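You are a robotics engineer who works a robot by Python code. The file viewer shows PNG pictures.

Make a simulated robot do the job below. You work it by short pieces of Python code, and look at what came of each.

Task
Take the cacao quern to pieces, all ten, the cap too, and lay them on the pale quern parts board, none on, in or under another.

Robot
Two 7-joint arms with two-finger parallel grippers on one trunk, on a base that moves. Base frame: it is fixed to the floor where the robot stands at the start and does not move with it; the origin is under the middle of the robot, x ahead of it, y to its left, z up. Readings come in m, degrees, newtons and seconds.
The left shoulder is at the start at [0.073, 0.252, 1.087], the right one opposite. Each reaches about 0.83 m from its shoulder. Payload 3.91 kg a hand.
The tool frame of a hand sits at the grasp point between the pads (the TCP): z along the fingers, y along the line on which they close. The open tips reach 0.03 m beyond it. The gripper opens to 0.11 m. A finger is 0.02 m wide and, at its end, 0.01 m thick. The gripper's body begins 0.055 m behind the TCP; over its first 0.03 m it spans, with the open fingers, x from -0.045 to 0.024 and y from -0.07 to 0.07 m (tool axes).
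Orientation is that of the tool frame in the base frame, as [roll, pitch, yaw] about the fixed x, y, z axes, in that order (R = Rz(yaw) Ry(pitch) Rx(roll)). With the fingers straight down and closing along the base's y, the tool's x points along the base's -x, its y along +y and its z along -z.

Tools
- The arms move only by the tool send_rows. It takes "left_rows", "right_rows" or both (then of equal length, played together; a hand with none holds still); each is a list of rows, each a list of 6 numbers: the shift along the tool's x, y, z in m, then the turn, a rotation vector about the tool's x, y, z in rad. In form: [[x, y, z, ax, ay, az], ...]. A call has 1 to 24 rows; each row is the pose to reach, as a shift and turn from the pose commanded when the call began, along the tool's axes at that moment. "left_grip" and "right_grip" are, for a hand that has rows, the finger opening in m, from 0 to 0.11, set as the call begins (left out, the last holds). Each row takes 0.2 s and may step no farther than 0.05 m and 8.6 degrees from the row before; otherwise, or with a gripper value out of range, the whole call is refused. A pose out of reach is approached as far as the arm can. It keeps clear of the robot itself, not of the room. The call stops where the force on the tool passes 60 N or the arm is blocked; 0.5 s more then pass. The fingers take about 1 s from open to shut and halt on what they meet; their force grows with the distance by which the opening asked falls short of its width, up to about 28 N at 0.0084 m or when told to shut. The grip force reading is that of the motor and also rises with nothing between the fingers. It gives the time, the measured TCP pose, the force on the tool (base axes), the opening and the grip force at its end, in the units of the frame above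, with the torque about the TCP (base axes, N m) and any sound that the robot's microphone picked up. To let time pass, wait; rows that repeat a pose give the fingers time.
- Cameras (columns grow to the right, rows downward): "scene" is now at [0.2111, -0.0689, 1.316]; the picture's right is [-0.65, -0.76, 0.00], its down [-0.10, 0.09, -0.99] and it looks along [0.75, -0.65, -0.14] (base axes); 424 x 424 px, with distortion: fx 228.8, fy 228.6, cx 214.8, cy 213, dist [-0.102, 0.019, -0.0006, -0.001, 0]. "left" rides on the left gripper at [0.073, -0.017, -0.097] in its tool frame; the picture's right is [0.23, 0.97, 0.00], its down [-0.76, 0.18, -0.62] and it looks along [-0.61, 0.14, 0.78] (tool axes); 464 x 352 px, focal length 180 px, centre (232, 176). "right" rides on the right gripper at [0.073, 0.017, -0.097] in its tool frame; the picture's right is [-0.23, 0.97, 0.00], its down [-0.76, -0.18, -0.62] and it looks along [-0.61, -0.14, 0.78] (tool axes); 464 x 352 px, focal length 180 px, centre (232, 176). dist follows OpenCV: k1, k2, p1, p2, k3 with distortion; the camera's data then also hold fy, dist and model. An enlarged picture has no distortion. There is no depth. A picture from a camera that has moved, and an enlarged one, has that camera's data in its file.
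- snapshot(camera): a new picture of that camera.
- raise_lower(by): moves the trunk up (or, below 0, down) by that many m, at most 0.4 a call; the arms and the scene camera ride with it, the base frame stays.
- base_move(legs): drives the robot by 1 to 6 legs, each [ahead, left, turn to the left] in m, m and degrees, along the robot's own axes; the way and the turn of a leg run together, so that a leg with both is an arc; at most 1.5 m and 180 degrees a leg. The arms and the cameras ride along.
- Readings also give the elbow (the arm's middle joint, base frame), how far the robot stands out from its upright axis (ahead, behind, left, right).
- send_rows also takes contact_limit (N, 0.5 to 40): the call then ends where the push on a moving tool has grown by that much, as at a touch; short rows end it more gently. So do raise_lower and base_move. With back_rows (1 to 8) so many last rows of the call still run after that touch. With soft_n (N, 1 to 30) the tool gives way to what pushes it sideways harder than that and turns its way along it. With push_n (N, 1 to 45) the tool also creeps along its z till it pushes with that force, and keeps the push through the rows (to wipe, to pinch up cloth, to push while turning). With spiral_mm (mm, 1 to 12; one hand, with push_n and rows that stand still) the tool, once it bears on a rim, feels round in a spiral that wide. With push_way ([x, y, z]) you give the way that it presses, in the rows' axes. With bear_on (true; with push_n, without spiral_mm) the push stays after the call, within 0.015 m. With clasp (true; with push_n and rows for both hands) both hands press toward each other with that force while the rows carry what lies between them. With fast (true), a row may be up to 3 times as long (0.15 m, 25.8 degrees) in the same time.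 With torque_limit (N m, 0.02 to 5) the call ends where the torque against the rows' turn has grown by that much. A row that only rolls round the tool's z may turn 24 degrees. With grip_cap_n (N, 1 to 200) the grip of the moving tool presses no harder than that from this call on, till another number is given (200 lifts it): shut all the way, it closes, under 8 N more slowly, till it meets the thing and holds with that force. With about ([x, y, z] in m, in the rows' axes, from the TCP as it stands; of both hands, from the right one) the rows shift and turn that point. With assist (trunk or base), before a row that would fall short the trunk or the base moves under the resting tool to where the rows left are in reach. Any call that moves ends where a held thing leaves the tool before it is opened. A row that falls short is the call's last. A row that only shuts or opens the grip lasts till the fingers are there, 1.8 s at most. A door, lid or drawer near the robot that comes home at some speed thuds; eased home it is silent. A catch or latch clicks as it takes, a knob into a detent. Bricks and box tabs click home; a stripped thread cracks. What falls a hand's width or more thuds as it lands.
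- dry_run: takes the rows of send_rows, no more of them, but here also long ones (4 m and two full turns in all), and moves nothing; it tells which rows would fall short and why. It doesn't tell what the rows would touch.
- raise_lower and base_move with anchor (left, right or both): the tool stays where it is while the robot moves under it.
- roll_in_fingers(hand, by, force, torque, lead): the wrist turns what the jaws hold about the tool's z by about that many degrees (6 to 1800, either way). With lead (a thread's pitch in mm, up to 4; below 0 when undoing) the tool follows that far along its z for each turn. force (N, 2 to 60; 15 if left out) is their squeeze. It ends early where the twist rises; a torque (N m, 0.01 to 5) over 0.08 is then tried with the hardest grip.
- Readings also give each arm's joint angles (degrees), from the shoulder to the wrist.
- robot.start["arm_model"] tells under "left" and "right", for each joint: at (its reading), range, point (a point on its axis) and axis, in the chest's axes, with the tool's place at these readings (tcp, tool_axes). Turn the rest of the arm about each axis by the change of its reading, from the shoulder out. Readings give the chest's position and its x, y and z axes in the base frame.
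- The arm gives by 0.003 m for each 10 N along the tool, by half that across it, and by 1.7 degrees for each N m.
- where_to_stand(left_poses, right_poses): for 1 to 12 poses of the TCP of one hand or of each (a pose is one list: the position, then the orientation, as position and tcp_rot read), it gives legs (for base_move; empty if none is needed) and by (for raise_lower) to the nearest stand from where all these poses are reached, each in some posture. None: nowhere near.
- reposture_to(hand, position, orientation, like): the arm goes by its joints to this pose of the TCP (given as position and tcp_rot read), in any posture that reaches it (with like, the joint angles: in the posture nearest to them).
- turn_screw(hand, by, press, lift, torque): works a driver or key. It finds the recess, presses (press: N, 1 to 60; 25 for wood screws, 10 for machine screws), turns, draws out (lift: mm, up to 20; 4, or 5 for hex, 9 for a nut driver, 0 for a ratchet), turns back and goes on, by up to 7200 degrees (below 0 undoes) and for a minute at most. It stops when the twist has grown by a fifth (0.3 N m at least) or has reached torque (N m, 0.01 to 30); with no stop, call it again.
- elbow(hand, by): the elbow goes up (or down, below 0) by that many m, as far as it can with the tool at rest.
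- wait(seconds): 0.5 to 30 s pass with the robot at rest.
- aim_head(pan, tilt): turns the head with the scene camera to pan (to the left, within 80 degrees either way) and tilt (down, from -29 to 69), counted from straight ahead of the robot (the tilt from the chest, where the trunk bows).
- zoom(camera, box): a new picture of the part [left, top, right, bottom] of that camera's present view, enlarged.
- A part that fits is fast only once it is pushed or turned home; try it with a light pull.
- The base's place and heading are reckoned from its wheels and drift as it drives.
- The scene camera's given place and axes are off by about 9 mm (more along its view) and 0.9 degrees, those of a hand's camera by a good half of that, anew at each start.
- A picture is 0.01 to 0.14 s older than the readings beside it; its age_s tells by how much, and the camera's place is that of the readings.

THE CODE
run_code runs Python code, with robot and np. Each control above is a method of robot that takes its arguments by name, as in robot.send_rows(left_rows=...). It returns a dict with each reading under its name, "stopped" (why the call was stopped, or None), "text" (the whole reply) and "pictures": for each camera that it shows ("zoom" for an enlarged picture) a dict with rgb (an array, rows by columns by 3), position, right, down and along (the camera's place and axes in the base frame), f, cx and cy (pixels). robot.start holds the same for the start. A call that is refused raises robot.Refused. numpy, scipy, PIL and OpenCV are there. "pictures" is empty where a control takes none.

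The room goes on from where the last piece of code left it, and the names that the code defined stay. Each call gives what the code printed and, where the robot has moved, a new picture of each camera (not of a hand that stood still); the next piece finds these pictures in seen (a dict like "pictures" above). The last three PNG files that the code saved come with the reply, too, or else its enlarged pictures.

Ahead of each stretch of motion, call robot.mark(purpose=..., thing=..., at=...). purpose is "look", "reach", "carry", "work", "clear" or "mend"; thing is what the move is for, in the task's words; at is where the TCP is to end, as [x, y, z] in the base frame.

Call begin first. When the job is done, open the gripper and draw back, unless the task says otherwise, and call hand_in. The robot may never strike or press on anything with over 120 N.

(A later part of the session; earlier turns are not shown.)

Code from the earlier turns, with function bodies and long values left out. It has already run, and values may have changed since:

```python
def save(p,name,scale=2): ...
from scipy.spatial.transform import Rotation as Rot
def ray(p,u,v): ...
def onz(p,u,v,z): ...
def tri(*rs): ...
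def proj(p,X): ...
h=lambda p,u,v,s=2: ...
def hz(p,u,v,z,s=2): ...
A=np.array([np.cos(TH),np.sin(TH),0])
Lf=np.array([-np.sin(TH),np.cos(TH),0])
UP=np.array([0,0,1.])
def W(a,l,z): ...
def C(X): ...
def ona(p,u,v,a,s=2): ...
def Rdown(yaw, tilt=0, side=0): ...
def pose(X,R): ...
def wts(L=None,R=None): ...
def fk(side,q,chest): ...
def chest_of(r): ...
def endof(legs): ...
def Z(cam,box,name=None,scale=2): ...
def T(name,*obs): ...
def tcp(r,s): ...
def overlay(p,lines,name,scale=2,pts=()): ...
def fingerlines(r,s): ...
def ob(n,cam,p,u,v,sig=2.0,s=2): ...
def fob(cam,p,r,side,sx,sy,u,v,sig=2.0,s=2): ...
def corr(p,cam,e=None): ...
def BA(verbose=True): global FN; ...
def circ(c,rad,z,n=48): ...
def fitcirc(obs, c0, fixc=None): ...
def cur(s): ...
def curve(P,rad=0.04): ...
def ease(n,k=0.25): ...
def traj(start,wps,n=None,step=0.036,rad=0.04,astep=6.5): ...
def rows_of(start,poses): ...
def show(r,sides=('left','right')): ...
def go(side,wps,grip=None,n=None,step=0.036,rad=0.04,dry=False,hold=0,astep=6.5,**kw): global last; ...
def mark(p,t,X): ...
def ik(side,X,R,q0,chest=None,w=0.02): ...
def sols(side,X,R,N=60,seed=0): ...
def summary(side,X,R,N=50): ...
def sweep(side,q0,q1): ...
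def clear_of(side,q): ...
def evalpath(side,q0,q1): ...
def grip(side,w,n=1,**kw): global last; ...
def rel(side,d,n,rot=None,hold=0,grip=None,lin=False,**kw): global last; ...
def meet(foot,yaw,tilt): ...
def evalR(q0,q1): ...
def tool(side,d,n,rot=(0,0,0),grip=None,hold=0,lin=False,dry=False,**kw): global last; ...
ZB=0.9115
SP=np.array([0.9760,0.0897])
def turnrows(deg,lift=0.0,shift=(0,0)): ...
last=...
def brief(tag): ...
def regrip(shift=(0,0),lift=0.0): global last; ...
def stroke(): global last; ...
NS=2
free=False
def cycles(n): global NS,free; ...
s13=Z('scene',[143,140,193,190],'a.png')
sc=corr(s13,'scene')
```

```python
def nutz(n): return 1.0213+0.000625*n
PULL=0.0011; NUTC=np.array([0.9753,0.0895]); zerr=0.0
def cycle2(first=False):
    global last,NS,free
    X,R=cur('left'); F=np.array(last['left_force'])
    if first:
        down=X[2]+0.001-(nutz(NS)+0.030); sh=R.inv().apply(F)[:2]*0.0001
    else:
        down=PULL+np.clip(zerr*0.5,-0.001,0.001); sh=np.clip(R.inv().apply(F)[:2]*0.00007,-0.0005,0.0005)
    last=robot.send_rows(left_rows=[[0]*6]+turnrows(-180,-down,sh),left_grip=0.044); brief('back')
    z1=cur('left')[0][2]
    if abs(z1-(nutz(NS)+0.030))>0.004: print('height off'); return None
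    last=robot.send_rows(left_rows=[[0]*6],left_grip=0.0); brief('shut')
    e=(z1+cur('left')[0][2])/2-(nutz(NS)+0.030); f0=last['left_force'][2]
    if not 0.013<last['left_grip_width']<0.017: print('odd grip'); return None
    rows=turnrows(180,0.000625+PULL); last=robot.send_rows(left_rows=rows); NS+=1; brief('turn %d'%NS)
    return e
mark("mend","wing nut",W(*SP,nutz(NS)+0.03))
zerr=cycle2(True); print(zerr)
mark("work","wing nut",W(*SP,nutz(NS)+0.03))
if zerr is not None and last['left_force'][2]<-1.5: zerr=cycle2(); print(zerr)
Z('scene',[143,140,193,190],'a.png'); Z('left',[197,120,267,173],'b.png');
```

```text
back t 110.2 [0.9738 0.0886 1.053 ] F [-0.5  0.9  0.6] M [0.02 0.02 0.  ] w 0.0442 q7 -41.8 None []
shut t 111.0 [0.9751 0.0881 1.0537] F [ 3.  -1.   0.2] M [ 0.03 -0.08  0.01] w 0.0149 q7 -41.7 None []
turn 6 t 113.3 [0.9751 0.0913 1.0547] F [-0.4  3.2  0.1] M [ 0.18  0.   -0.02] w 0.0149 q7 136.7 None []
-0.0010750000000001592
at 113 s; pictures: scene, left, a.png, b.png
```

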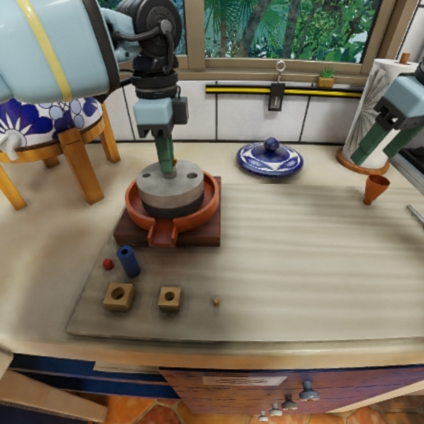

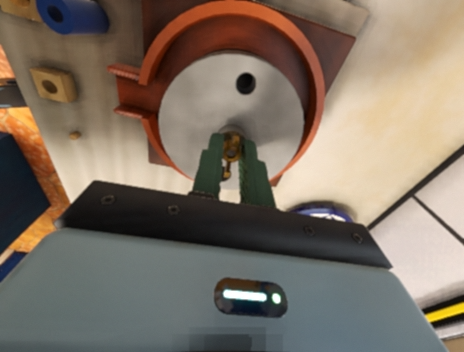

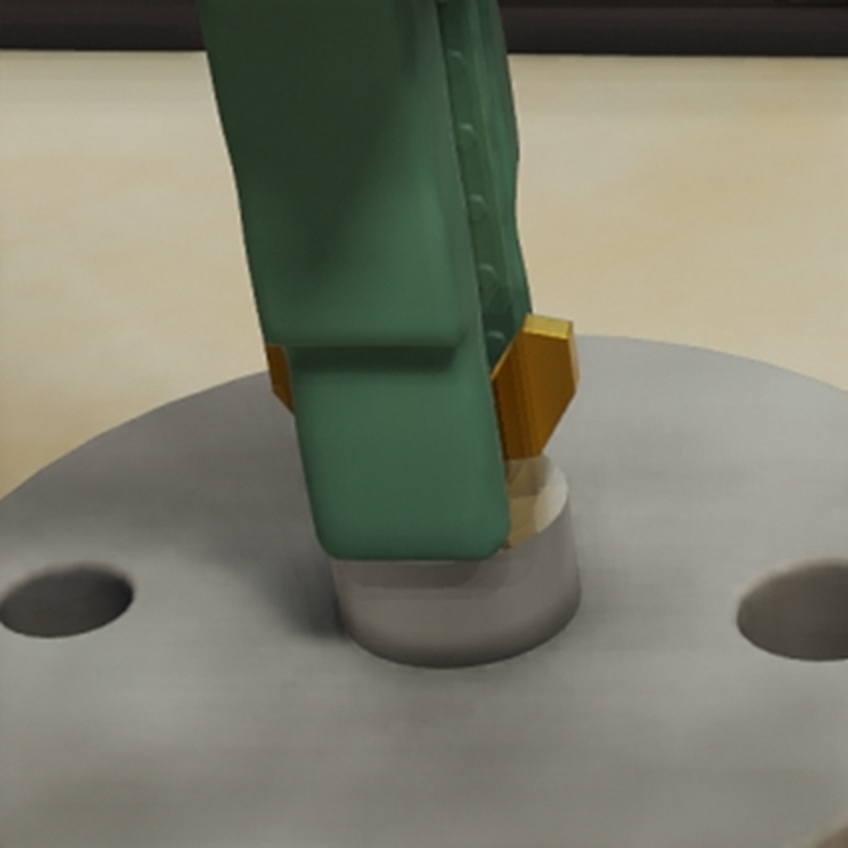

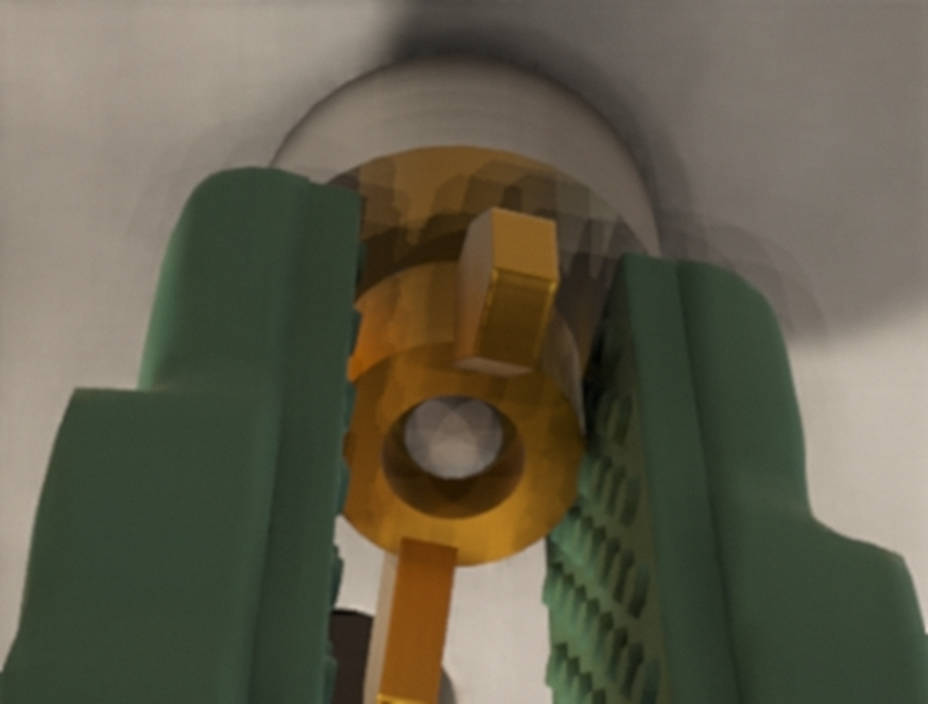

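```python
def cycle3(pull_prev,pull):
    global last,NS,zerr
    X,R=cur('left'); F=np.array(last['left_force'])
    down=pull_prev+np.clip(zerr*0.5,-0.001,0.001); sh=np.clip(R.inv().apply(F)[:2]*0.00006,-0.0004,0.0004)
    last=robot.send_rows(left_rows=[[0]*6]+turnrows(-180,-down,sh),left_grip=0.044); brief('back')
    z1=cur('left')[0][2]
    if abs(z1-(nutz(NS)+0.030))>0.004: print('height off'); return False
    last=robot.send_rows(left_rows=[[0]*6],left_grip=0.0); brief('shut')
    zerr=(z1+cur('left')[0][2])/2-(nutz(NS)+0.030)
    if not 0.013<last['left_grip_width']<0.017: print('odd grip'); return False
    last=robot.send_rows(left_rows=turnrows(180,0.000625+pull)); NS+=1; brief('turn %d'%NS)
    return last['left_force'][2]<-1.6 and np.linalg.norm(last['left_force'])<13
pp=PULL
for i in range(4):
    ok=cycle3(pp,0.0023); pp=0.0023
    if not ok: break
Z('scene',[143,140,193,190],'a.png'); Z('left',[197,120,267,173],'b.png');
```

```text
back t 115.9 [0.9753 0.0882 1.0548] F [ 0.2 -0.4  0.1] M [-0.01  0.   -0.01] w 0.0439 q7 -42.0 None []
shut t 116.7 [0.9756 0.088  1.0548] F [1.  0.2 0.6] M [ 0.01  0.02 -0.01] w 0.0148 q7 -42.0 None []
turn 7 t 118.9 [0.9755 0.0888 1.0566] F [ 0.6  2.7 -0.7] M [ 0.1  -0.03 -0.01] w 0.0148 q7 136.9 None []
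at 119 s; pictures: scene, a.png, b.png
```

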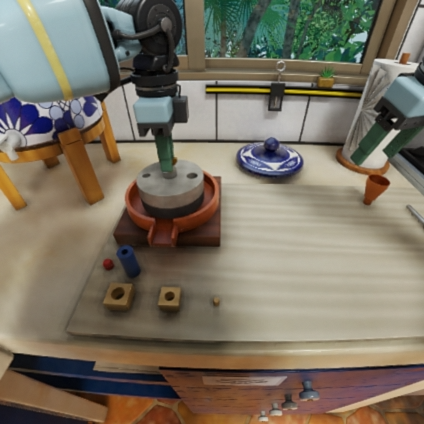

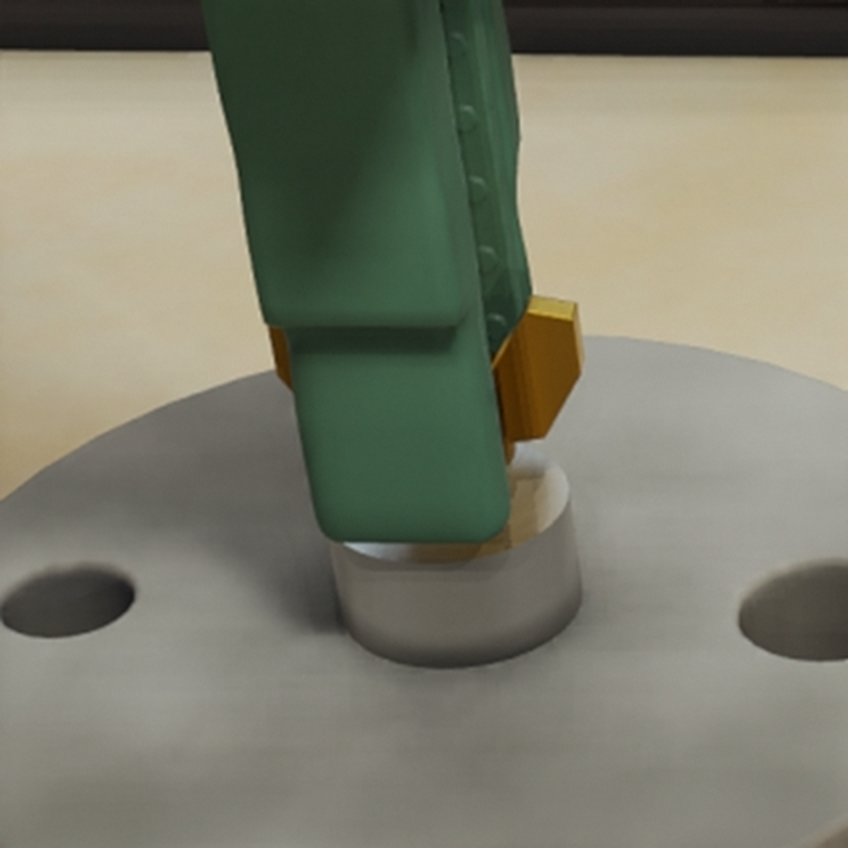

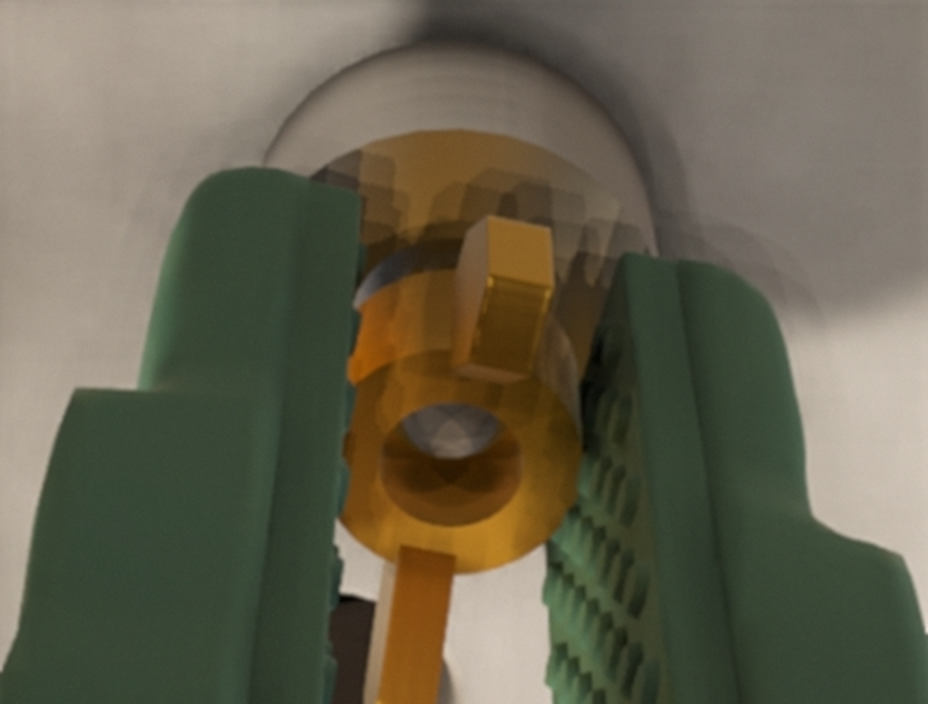

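```python
mark("carry","wing nut",cur('left')[0]+UP*0.022)
rel('left',(0,0,0.022),5,lin=True,contact_limit=7)
s14=Z('scene',[138,130,198,190],'a.png')
```

```text
t 120.3 stopped: None
left alz [0.9762 0.0881 1.08  ] zdir [ 0.007 -0.004 -1.   ] F [ 0.6 -0.2 -0.4] M [ 0.01 -0.02 -0.02] w 0.0148 gf 27.9 
   q [142.7, 12.5, -97.5, 59.5, -70.1, 98.6, 135.5] elbow [0.747 0.291 1.216]
  | left joints allow a turn about the tool's z of: [310.0, -40.0]
at 120 s; pictures: scene, left, a.png
```

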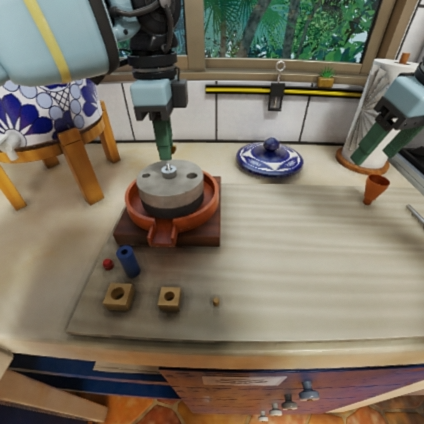

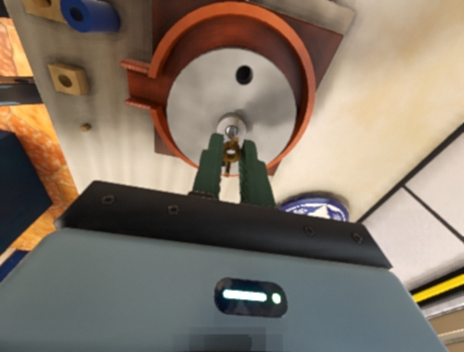

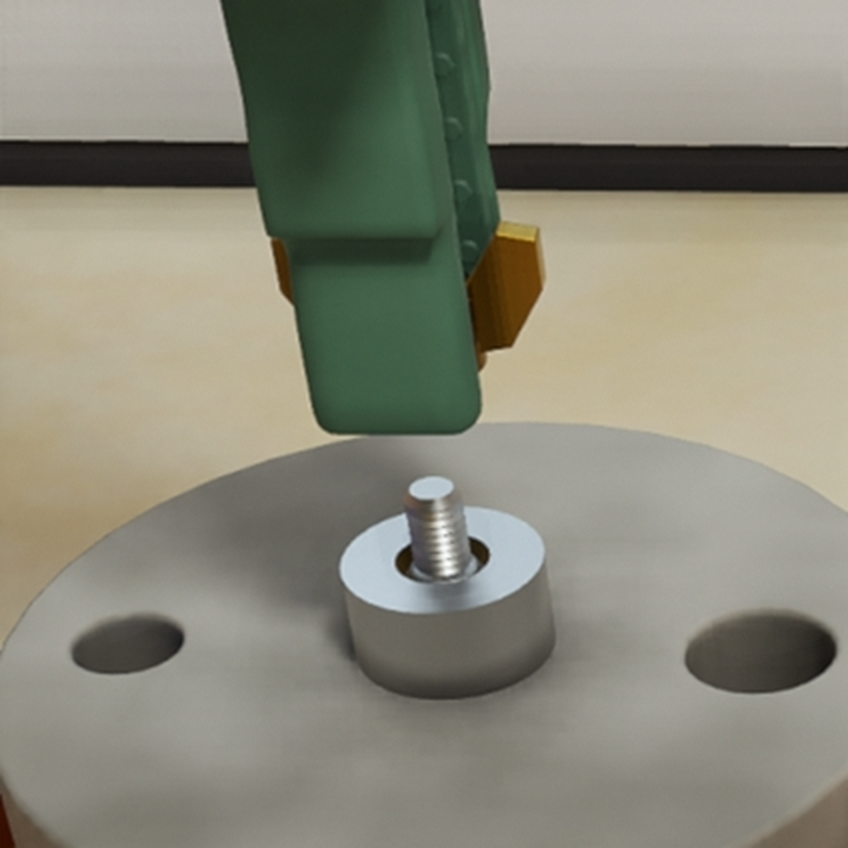

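```python
Pn=np.array([0.822,0.025]); Rn=Rdown(250)
Xd=W(*Pn,ZB+0.030+0.008)
wp=[(W(0.84,0.03,1.08),Rn),(Xd,Rn)]
r=go('left',wp,dry=True,rad=0.06)
if 'every row' in r['text']:
    mark("carry","wing nut",Xd-UP*0.008)
    go('left',wp,rad=0.05)
    rel('left',(0,0,-0.014),5,lin=True,contact_limit=2.5)
```

```text
10 every row is in reach
t 122.8 stopped: None
left alz [0.8197 0.0264 0.9472] zdir [-0.004 -0.    -1.   ] F [-0.1  0.3 -0.7] M [-0.01 -0.01  0.  ] w 0.0148 gf 28.2 
   q [136.8, 18.4, -100.2, 103.7, -75.9, 81.7, 152.9] elbow [0.755 0.324 1.175]
  | left joints allow a turn about the tool's z of: [320.0, -20.0]
t 124.2 stopped: stopped in row 4 (left hand): the force on the tool changed by as much as was asked; the commanded pose now lies on the row's line, as far along as the tool got
left alz [0.8207 0.0263 0.9415] zdir [-0.004 -0.    -1.   ] F [ 0.9 -0.6 -0.2] M [-0.03 -0.06 -0.05] w 0.0148 gf 28.0 
   q [136.2, 18.3, -100.5, 103.6, -76.5, 81.3, 153.0] elbow [0.755 0.325 1.17 ]
  | left joints allow a turn about the tool's z of: [320.0, -20.0]
  | stopped in row 4 (left hand): the force on the tool changed by as much as was asked; the commanded pose now lies on the row's line, as far along as the tool got
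at 124 s; pictures: scene, left
```

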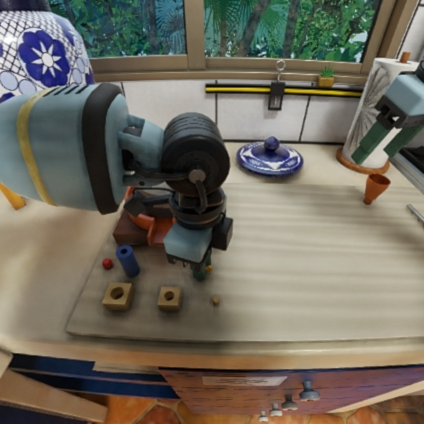

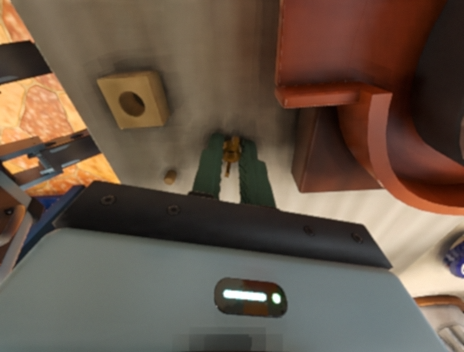

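```python
lb=Z('left',[0,20,210,180],'c.png'); rN=last
Xw=W(0.85,0.21,1.10)
mark("clear","wing nut",Xw)
grip('left',0.034)
XL,RL=cur('left')
wp=[(XL+UP*0.11,RL),(Xw,Rdown(180))]
r=go('left',wp,dry=True,rad=0.05,astep=7.5)
q=last['left_joint angles']; ch=chest_of(last)
for nm,X,R in [('y180 lean0',W(.976,.186,1.01),Rdown(180)),('y180 lean15',W(.976,.186,1.01),Rdown(180,-15)),('y180 put',W(.975,-.064,.945),Rdown(180,-15)),('y180 put2',W(.80,-.064,.945),Rdown(180,-15)),('y0',W(.976,.186,1.01),Rdown(0,15)),('y0 put',W(.975,-.064,.945),Rdown(0,15)),('y0 put2',W(.80,-.064,.945),Rdown(0,15))]:
    if nm=='y0': q=[140,20,-100,70,-70,80,-130]
    q,e=ik('left',X,R,q); print(nm,q.round(0),round(e,1))
q=last['right_joint angles']
for nm,X,R in [('R',W(.976,-.006,1.01),Rdown(0,15)),('Rup',W(.976,-.006,1.09),Rdown(0,15)),('Rput',W(.975,-.256,.945),Rdown(0,15)),('Rput2',W(.80,-.256,.945),Rdown(0,15))]:
    q,e=ik('right',X,R,q); print(nm,q.round(0),round(e,1))
```

```text
t 124.7 stopped: None
left alz [0.8206 0.0263 0.9415] zdir [-0.004 -0.002 -1.   ] F [-0.3 -0.6  0.8] M [-0.02  0.01  0.  ] w 0.034 gf 0.1 
   q [136.2, 18.3, -100.5, 103.6, -76.5, 81.3, 153.0] elbow [0.755 0.325 1.17 ]
  | left joints allow a turn about the tool's z of: [320.0, -20.0]
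16 every row is in reach
y180 lean0 [136.  28. -96.  73. -77.  95.  45.] 0.0
y180 lean15 [137.  35. -96.  88. -89.  85.  54.] 0.0
y180 put [130.  -3. -98.  62. -92.  81.  66.] 0.0
y180 put2 [135.   4. -96. 104. -92.  84. 100.] 0.0
y0 [ 144.   34. -107.   88.  -83.   78. -127.] 0.0
y0 put [ 135.   -4. -106.   62.  -83.   76. -114.] 0.0
y0 put2 [ 143.    2. -104.  104.  -86.   75.  -80.] 0.0
R [ 140.    7. -101.   71.   97.  -81.   63.] 0.0
Rup [145.   4. -97.  63. 102. -89.  58.] 0.0
Rput [ 136.   43. -106.   92.   90.  -74.   49.] 0.0
Rput2 [ 142.   61. -106.  132.   85.  -80.   71.] 0.0
at 125 s; pictures: scene, left, c.png
```

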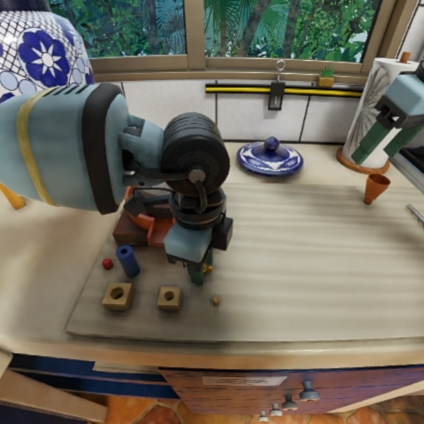

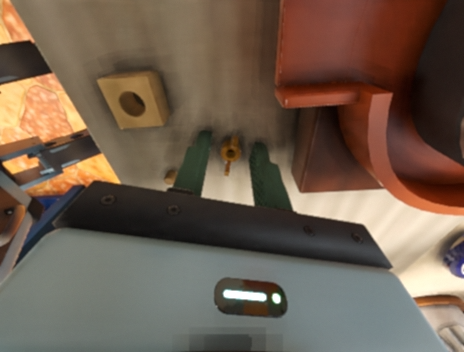

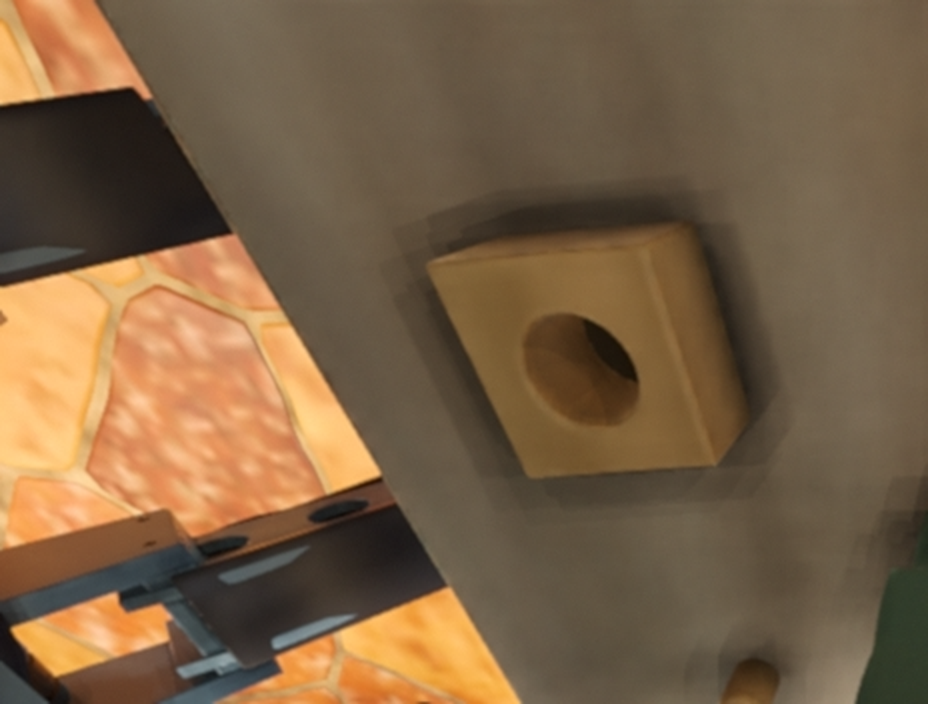

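```python
SP=np.array([0.9756,0.0898])
Xg=W(*SP,1.040)
wp=[(XL+UP*0.135,RL),(W(*SP,1.085),Rdown(180)),(Xg,Rdown(180))]
r=go('left',wp,dry=True,rad=0.03,astep=7.5)
if 'every row' in r['text']:
    mark("reach","spacer",Xg)
    go('left',wp,rad=0.03,astep=7.5,step=0.03,grip=0.044)
Z('scene',[138,130,198,190],'a.png'); Z('left',[187,110,277,178],'b.png');
```

```text
18 every row is in reach
t 128.9 stopped: None
left alz [0.9753 0.0898 1.0406] zdir [ 0.002  0.002 -1.   ] F [ 0.3 -0.7 -0.1] M [-0.01  0.01 -0.03] w 0.044 gf 0.0 
   q [135.0, 14.5, -89.0, 63.8, -79.5, 100.2, 50.8] elbow [0.761 0.303 1.174]
  | left joints allow a turn about the tool's z of: [220.0, -120.0]
at 129 s; pictures: scene, left, a.png, b.png
```

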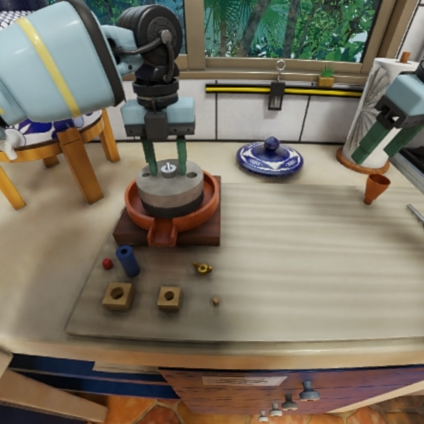

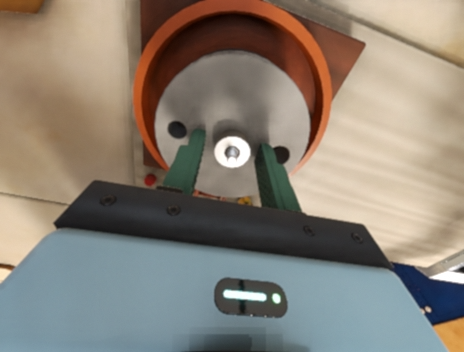

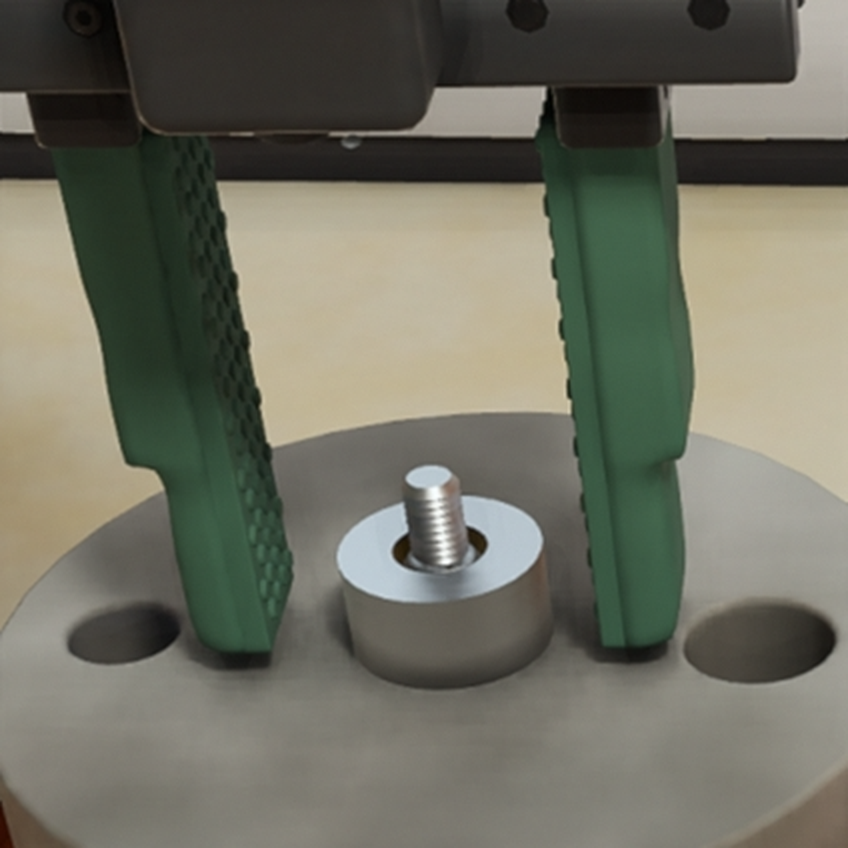

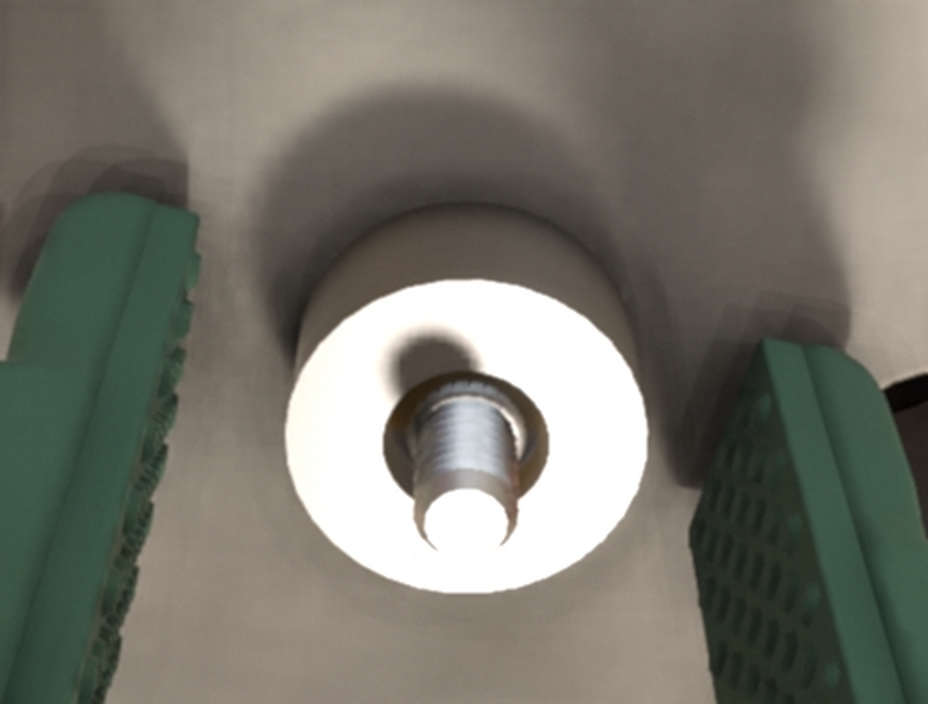

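```python
sF=Z('scene',[138,130,198,190]); rS=last
grip('left',0.0)
if 0.024<last['left_grip_width']<0.03:
    Pw=np.array([0.808,0.084]); Xd=W(*Pw,ZB+0.0333+0.008)
    mark("carry","spacer",Xd-UP*0.008)
    rel('left',(0,0,0.034),5,lin=True,contact_limit=8)
    if not last['stopped']:
        wp=[(W(Pw[0]+0.01,Pw[1],1.08),Rdown(180)),(Xd,Rdown(180))]
        go('left',wp,rad=0.05)
        rel('left',(0,0,-0.014),5,lin=True,contact_limit=2.5)
```

```text
t 129.4 stopped: None
left alz [0.9749 0.0891 1.0419] zdir [ 0.002  0.002 -1.   ] F [ 1.  -0.6  0.7] M [-0.01 -0.01  0.03] w 0.027 gf 28.4 
   q [135.0, 14.4, -89.0, 63.6, -79.5, 100.2, 50.8] elbow [0.761 0.303 1.174]
  | left joints allow a turn about the tool's z of: [220.0, -120.0]
t 131.1 stopped: None
left alz [0.9734 0.0893 1.0745] zdir [ 0.002  0.002 -1.   ] F [-0.3 -0.6 -0.3] M [0.02 0.03 0.  ] w 0.027 gf 27.8 
   q [137.7, 13.1, -87.9, 60.3, -78.3, 103.4, 49.4] elbow [0.758 0.296 1.187]
  | left joints allow a turn about the tool's z of: [220.0, -120.0]
t 133.6 stopped: None
left alz [0.809  0.083  0.9544] zdir [ 0.002  0.002 -1.   ] F [ 0.1  0.3 -0.3] M [ 0.06  0.01 -0.01] w 0.027 gf 28.0 
   q [131.0, 29.1, -91.7, 112.1, -80.4, 89.8, 82.9] elbow [0.742 0.386 1.141]
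  | left joints allow a turn about the tool's z of: [250.0, -90.0]
t 135.1 stopped: stopped in row 5 (left hand): the force on the tool changed by as much as was asked; the commanded pose now lies on the row's line, as far along as the tool got
left alz [0.8096 0.0835 0.946 ] zdir [ 0.002  0.002 -1.   ] F [0.5 0.2 0.4] M [-0.   -0.03 -0.01] w 0.027 gf 27.8 
   q [131.3, 29.0, -93.3, 112.1, -80.7, 88.3, 82.7] elbow [0.744 0.386 1.14 ]
  | left joints allow a turn about the tool's z of: [250.0, -90.0]
  | stopped in row 5 (left hand): the force on the tool changed by as much as was asked; the commanded pose now lies on the row's line, as far along as the tool got
at 135 s; pictures: scene, left, 215_zoom.png
```

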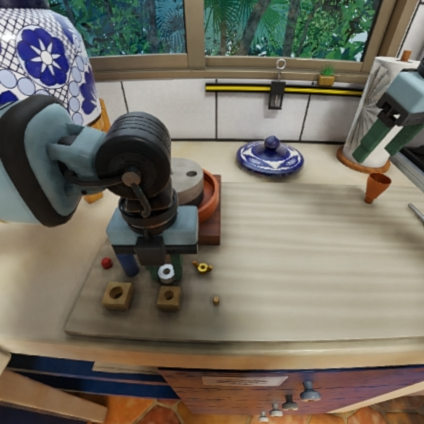

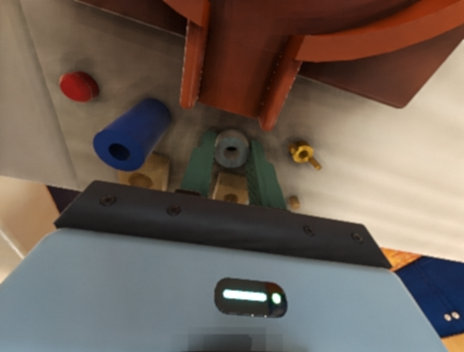

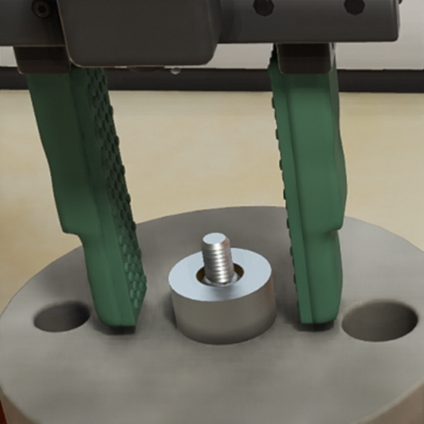

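```python
sc=corr(sF,'scene'); Xs_,Rs_=tcp(rS,'left')
def intool(u,v,x):
    o,d=h(sc,u,v); o=Rs_.inv().apply(o-Xs_); d=Rs_.inv().apply(d); return o+d*(x-o[0])/d[0]
for n,uv in {'padtip':(601,646),'outertip':(672,638),'stepin':(674,460),'stepout':(686,456),'Lpadtip':(270,651),'Loutertip':(196,645),'Lstepin':(158,470),'Lstepout':(126,462)}.items(): print(n,intool(*uv,-0.01))
LEAN=15
RLc=Rot.from_rotvec(A*np.radians(-0.6))*Rdown(180,-LEAN); RRc=Rot.from_rotvec(A*np.radians(0.6))*Rdown(0,LEAN)
print(C(RLc.apply([0,0,1])),C(RRc.apply([0,0,1])),C(RLc.apply([0,1,0])),C(RRc.apply([0,1,0])))
def clasp_pose(c,ztip,half):
    zt=W(np.sin(np.radians(LEAN)),0,-np.cos(np.radians(LEAN)))
    mid=W(c[0]+0.003,c[1],ztip)-zt*0.03
    return mid+Lf*half,mid-Lf*half
def go2(wl,wr,gl=None,gr=None,n=None,step=0.036,rad=0.04,astep=6.5,dry=False,**kw):
    global last
    sl,sr=cur('left'),cur('right')
    if n is None: n=max(len(traj(sl,wl,None,step,rad,astep)),len(traj(sr,wr,None,step,rad,astep)))
    a={'left_rows':rows_of(sl,traj(sl,wl,n,step,rad,astep)),'right_rows':rows_of(sr,traj(sr,wr,n,step,rad,astep))}
    if dry: r=robot.dry_run(**a); print(n,r['text']); return r
    if gl is not None: a['left_grip']=gl
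    if gr is not None: a['right_grip']=gr
    last=robot.send_rows(**a,**kw); show(last); return last
XL,RL=cur('left'); XR,RR=cur('right')
GL,GR=clasp_pose(SP,0.9855,0.101)
wl=[(XL+UP*0.125,RL),(GL+UP*0.055,RLc),(GL,RLc)]; wr=[(GR+UP*0.055,RRc),(GR,RRc)]
go2(wl,wr,dry=True,rad=0.035)
GL2,GR2=clasp_pose(SP,0.9855,0.086)
go2(wl+[(GL2,RLc),(GL2+UP*0.08,RLc),(GL2+UP*0.08-Lf*0.25,RLc),(GL2-UP*0.066-Lf*0.25,RLc)],wr+[(GR2,RRc),(GR2+UP*0.08,RRc),(GR2+UP*0.08-Lf*0.25,RRc),(GR2-UP*0.066-Lf*0.25,RRc)],dry=True,rad=0.005,n=24);
```

```text
padtip [-0.01    0.0215  0.0287]
outertip [-0.01    0.0314  0.0277]
stepin [-0.01    0.0344  0.0002]
stepout [-0.01    0.036  -0.0003]
Lpadtip [-0.01   -0.024   0.0284]
Loutertip [-0.01   -0.0339  0.0272]
Lstepin [-0.01   -0.0334  0.0001]
Lstepout [-0.01   -0.0373 -0.0012]
[ 0.2588 -0.0101 -0.9659] [ 0.2588  0.0101 -0.9659] [ 0.     -0.9999  0.0105] [-0.      0.9999  0.0105]
13 every row is in reach
24 every row is in reach
at 135 s; pictures: scene
```

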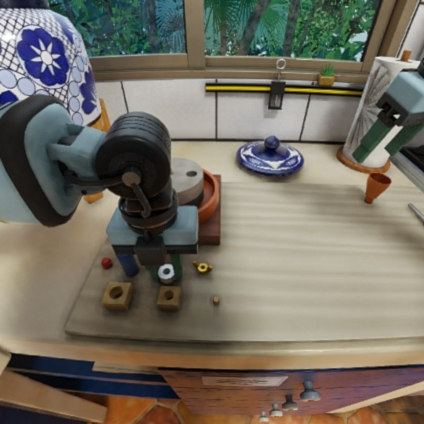

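```python
mark("clear","spacer",XL+UP*0.1)
grip('left',0.038)
GL,GR=clasp_pose(SP,0.9855,0.102)
wl=[(XL+UP*0.125,RL),(GL+UP*0.055,RLc),(GL,RLc)]; wr=[(GR+UP*0.055,RRc),(GR,RRc)]
mark("reach","upper stone",GR)
go2(wl,wr,gr=0.038,rad=0.035,step=0.03)
print(C(GL),C(GR))
s15=Z('scene',[100,120,240,260],'a.png'); Z('left',[150,60,370,227],'b.png'); Z('right',[150,60,370,227],'c.png');
```

```text
t 135.7 stopped: None
left alz [0.8098 0.0841 0.9463] zdir [ 0.     0.002 -1.   ] F [ 0.3  0.1 -0.5] M [-0.02  0.02  0.  ] w 0.0378 gf 0.0 
   q [131.4, 29.1, -93.3, 112.2, -80.7, 88.4, 82.7] elbow [0.743 0.385 1.137]
  | left joints allow a turn about the tool's z of: [250.0, -90.0]
t 139.0 stopped: None
left alz [0.9689 0.1926 1.013 ] zdir [ 0.261 -0.013 -0.965] F [0.7 1.  0.1] M [-0.01  0.   -0.01] w 0.0378 gf 0.0 
   q [134.0, 36.7, -90.1, 90.2, -91.2, 88.3, 54.1] elbow [0.719 0.425 1.148]
right alz [ 0.9722 -0.0126  1.0142] zdir [ 0.255  0.012 -0.967] F [-0.2  0.1 -0.4] M [ 0.03 -0.02  0.  ] w 0.0381 gf 0.0 
   q [140.8, 8.2, -100.9, 72.6, 98.3, -81.3, 63.1] elbow [ 0.754 -0.273  1.196]
  | left joints allow a turn about the tool's z of: [220.0, -110.0]
  | right joints allow a turn about the tool's z of: [110.0, -230.0]
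[0.9708 0.1918 1.0145] [ 0.9708 -0.0122  1.0145]
at 139 s; pictures: scene, right, left, a.png, b.png, c.png
```

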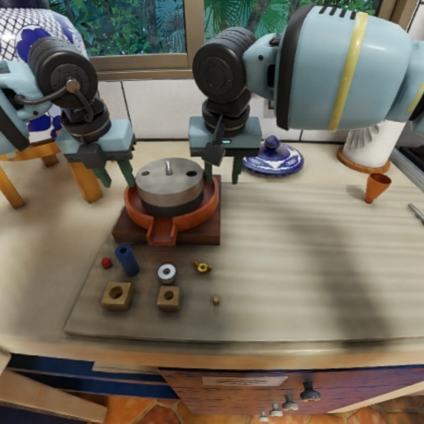

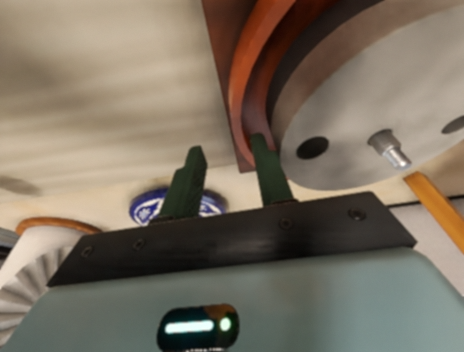

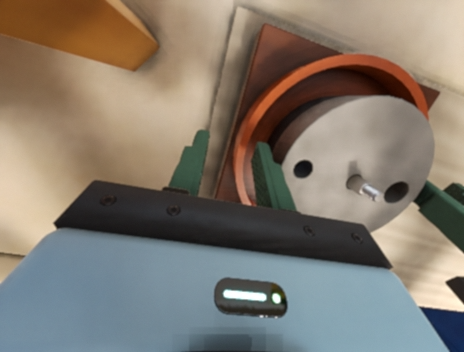

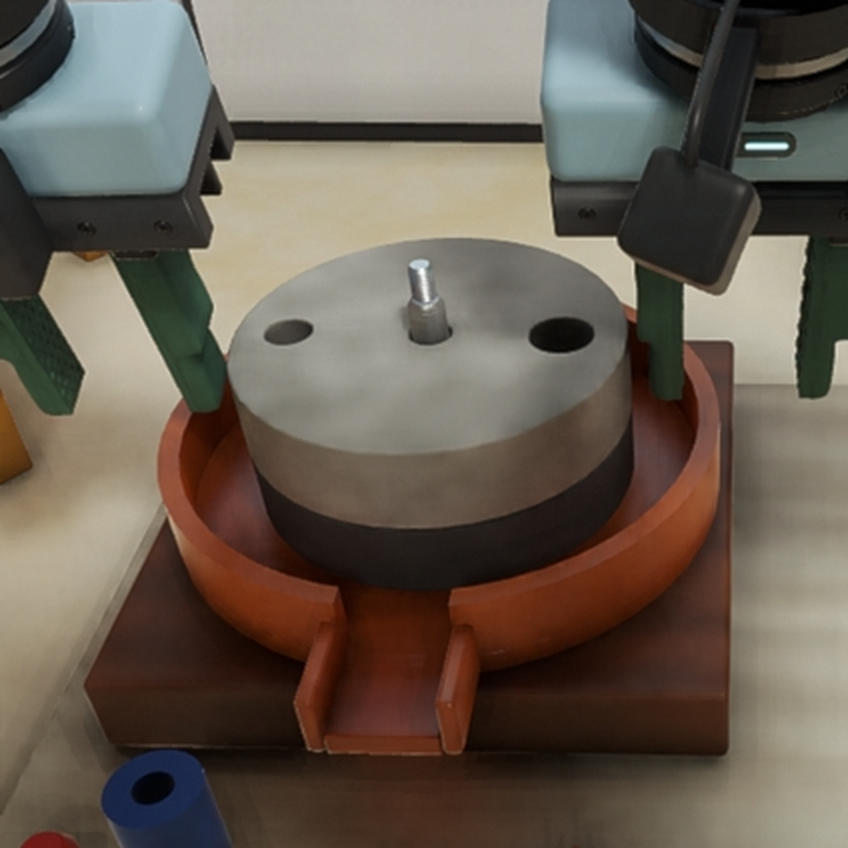

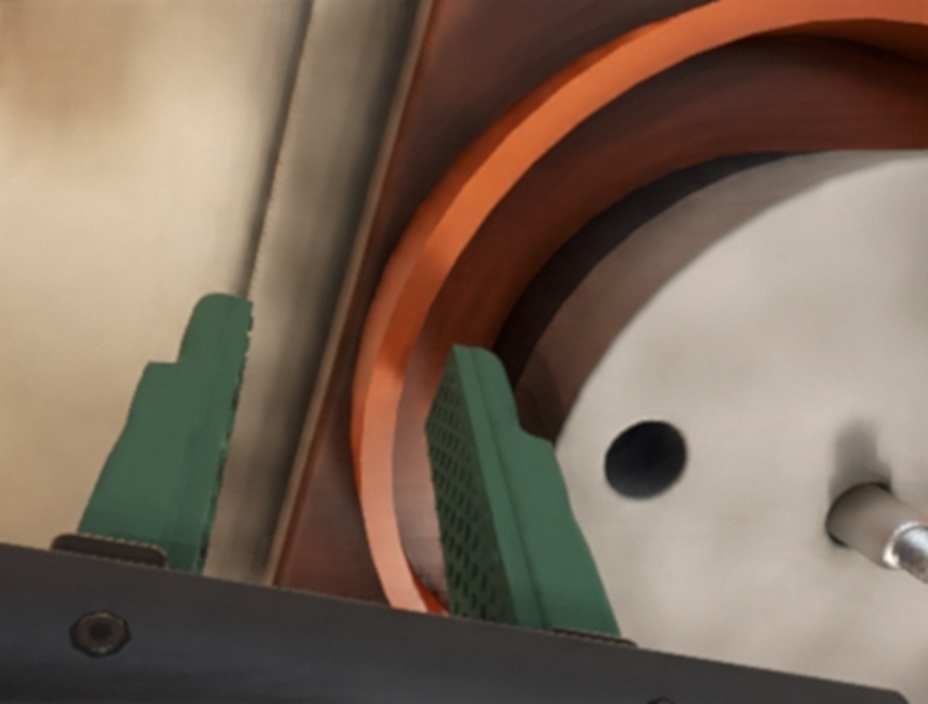

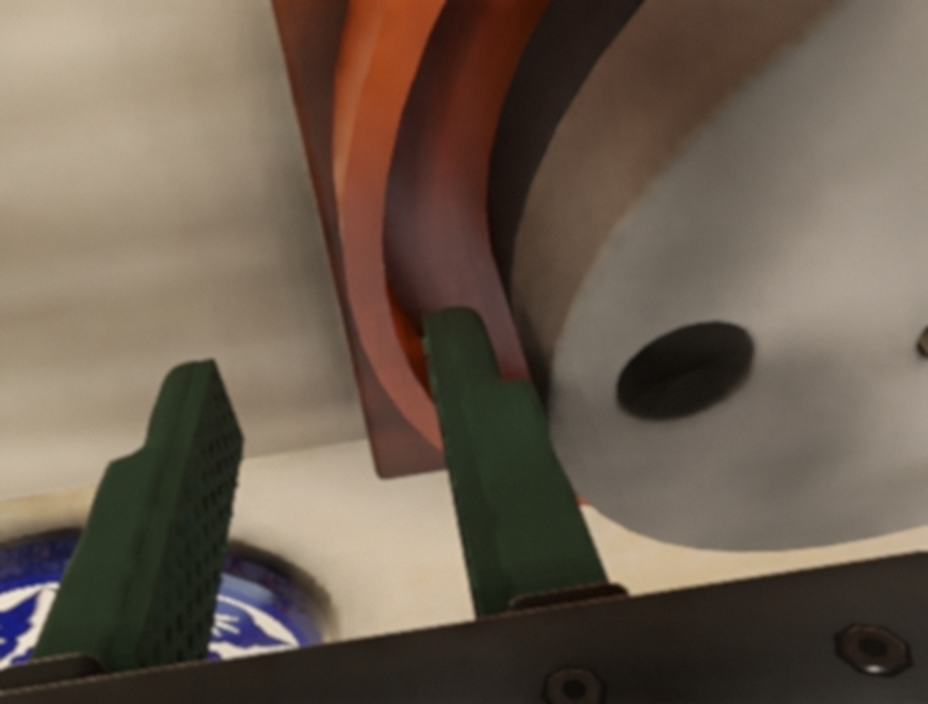

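```python
def rel2(dl,dr,n,hold=0,lin=False,gl=None,gr=None,**kw):
    global last
    f=np.arange(1,n+1)/n if lin else ease(n); a={}
    for s,d in (('left',dl),('right',dr)):
        R=cur(s)[1]; rows=[list(map(float,np.r_[R.inv().apply(W(*d)*t),0,0,0])) for t in f]; a[s+'_rows']=rows+[rows[-1]]*hold
    if gl is not None: a['left_grip']=gl
    if gr is not None: a['right_grip']=gr
    last=robot.send_rows(**a,**kw); show(last); return last
mark("reach","upper stone",GR+Lf*0.008)
try:
    rel2((0.001,-0.005,0.001),(0,0.005,0),2,hold=4,lin=True,clasp=True,push_n=25,push_way=[0,1,0])
except robot.Refused as e: print('refused',e)
s15=Z('scene',[100,120,240,260],'a.png')
```

```text
refused clasp goes with push_n and both hands, without push_way and assist
at 139 s; pictures: a.png
```

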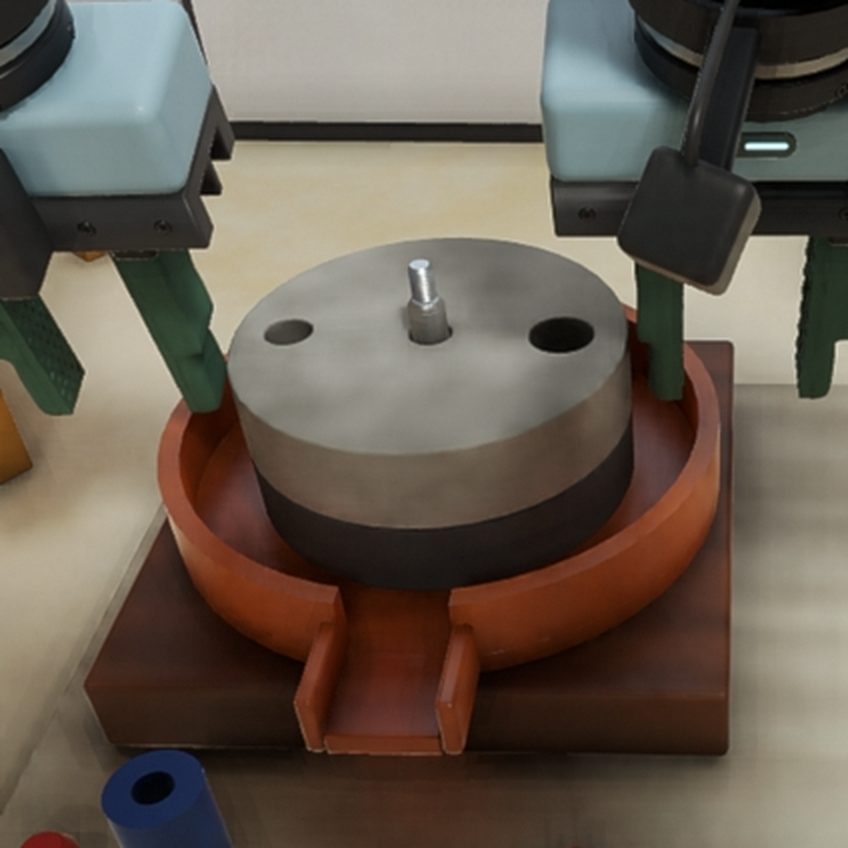

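```python
try:
    rel2((0.001,-0.005,0.001),(0,0.005,0),2,hold=4,lin=True,clasp=True,push_n=25)
except robot.Refused as e: print('refused',e)
s15=Z('scene',[100,120,240,260],'a.png')
```

```text
t 140.4 stopped: None
left alz [0.9701 0.1804 1.0145] zdir [ 0.257  0.015 -0.966] F [-4.3 24.5  0.8] M [ 0.42 -0.   -0.06] w 0.0336 gf 0.2 
   q [134.1, 34.3, -90.3, 88.9, -91.8, 89.5, 55.5] elbow [0.728 0.411 1.152]
right alz [ 0.9731 -0.0026  1.0146] zdir [ 0.255 -0.013 -0.967] F [ -2.3 -25.    3.2] M [-0.33 -0.02  0.  ] w 0.0339 gf 0.0 
   q [140.5, 5.5, -100.7, 69.5, 98.0, -82.8, 63.3] elbow [ 0.759 -0.253  1.191]
  | left joints allow a turn about the tool's z of: [220.0, -110.0]
  | right joints allow a turn about the tool's z of: [110.0, -230.0]
at 140 s; pictures: scene, right, left, a.png
```

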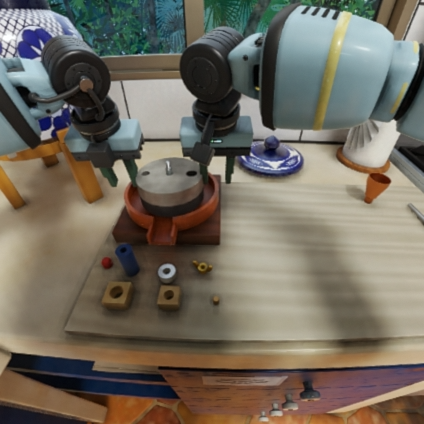

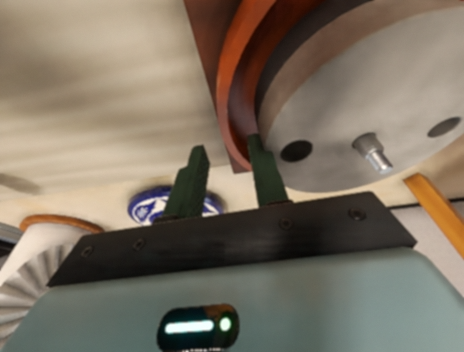

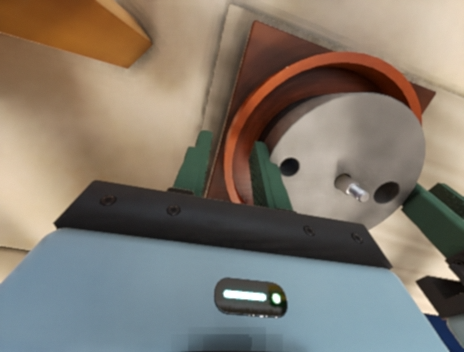

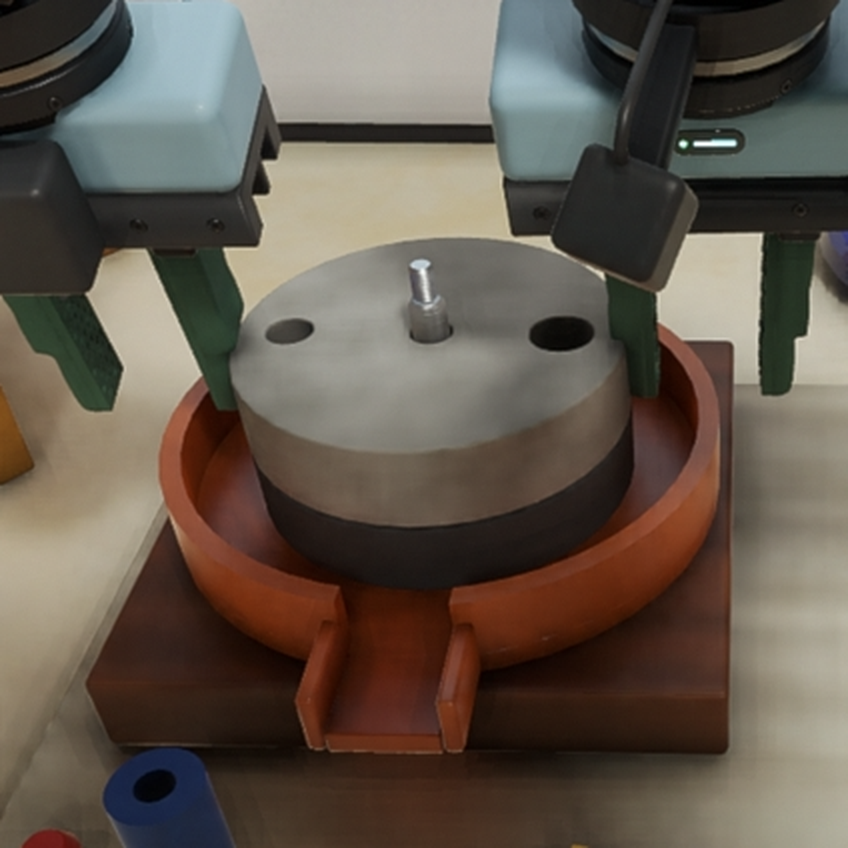

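```python
mark("carry","upper stone",W(0.97,-0.253,0.949))
rel2((-0.0005,0,0.012),(-0.0005,0,0.012),4,clasp=True,push_n=25)
s15=Z('scene',[100,120,240,260],'a.png')
```

```text
t 141.7 stopped: None
left alz [0.9695 0.1816 1.022 ] zdir [ 0.254  0.021 -0.967] F [-5.3 25.1 -7.3] M [ 0.53 -0.01 -0.1 ] w 0.0336 gf 0.0 
   q [134.7, 34.0, -90.0, 88.5, -91.2, 90.6, 55.2] elbow [0.725 0.409 1.157]
right alz [ 0.9739 -0.0017  1.0216] zdir [ 0.252 -0.019 -0.968] F [ -4.  -24.5  -6.5] M [-0.5   0.12 -0.04] w 0.034 gf 0.0 
   q [141.0, 5.0, -100.3, 68.6, 98.3, -84.0, 62.8] elbow [ 0.754 -0.254  1.193]
  | left joints allow a turn about the tool's z of: [220.0, -110.0]
  | right joints allow a turn about the tool's z of: [110.0, -230.0]
at 142 s; pictures: scene, right, left, a.png
```

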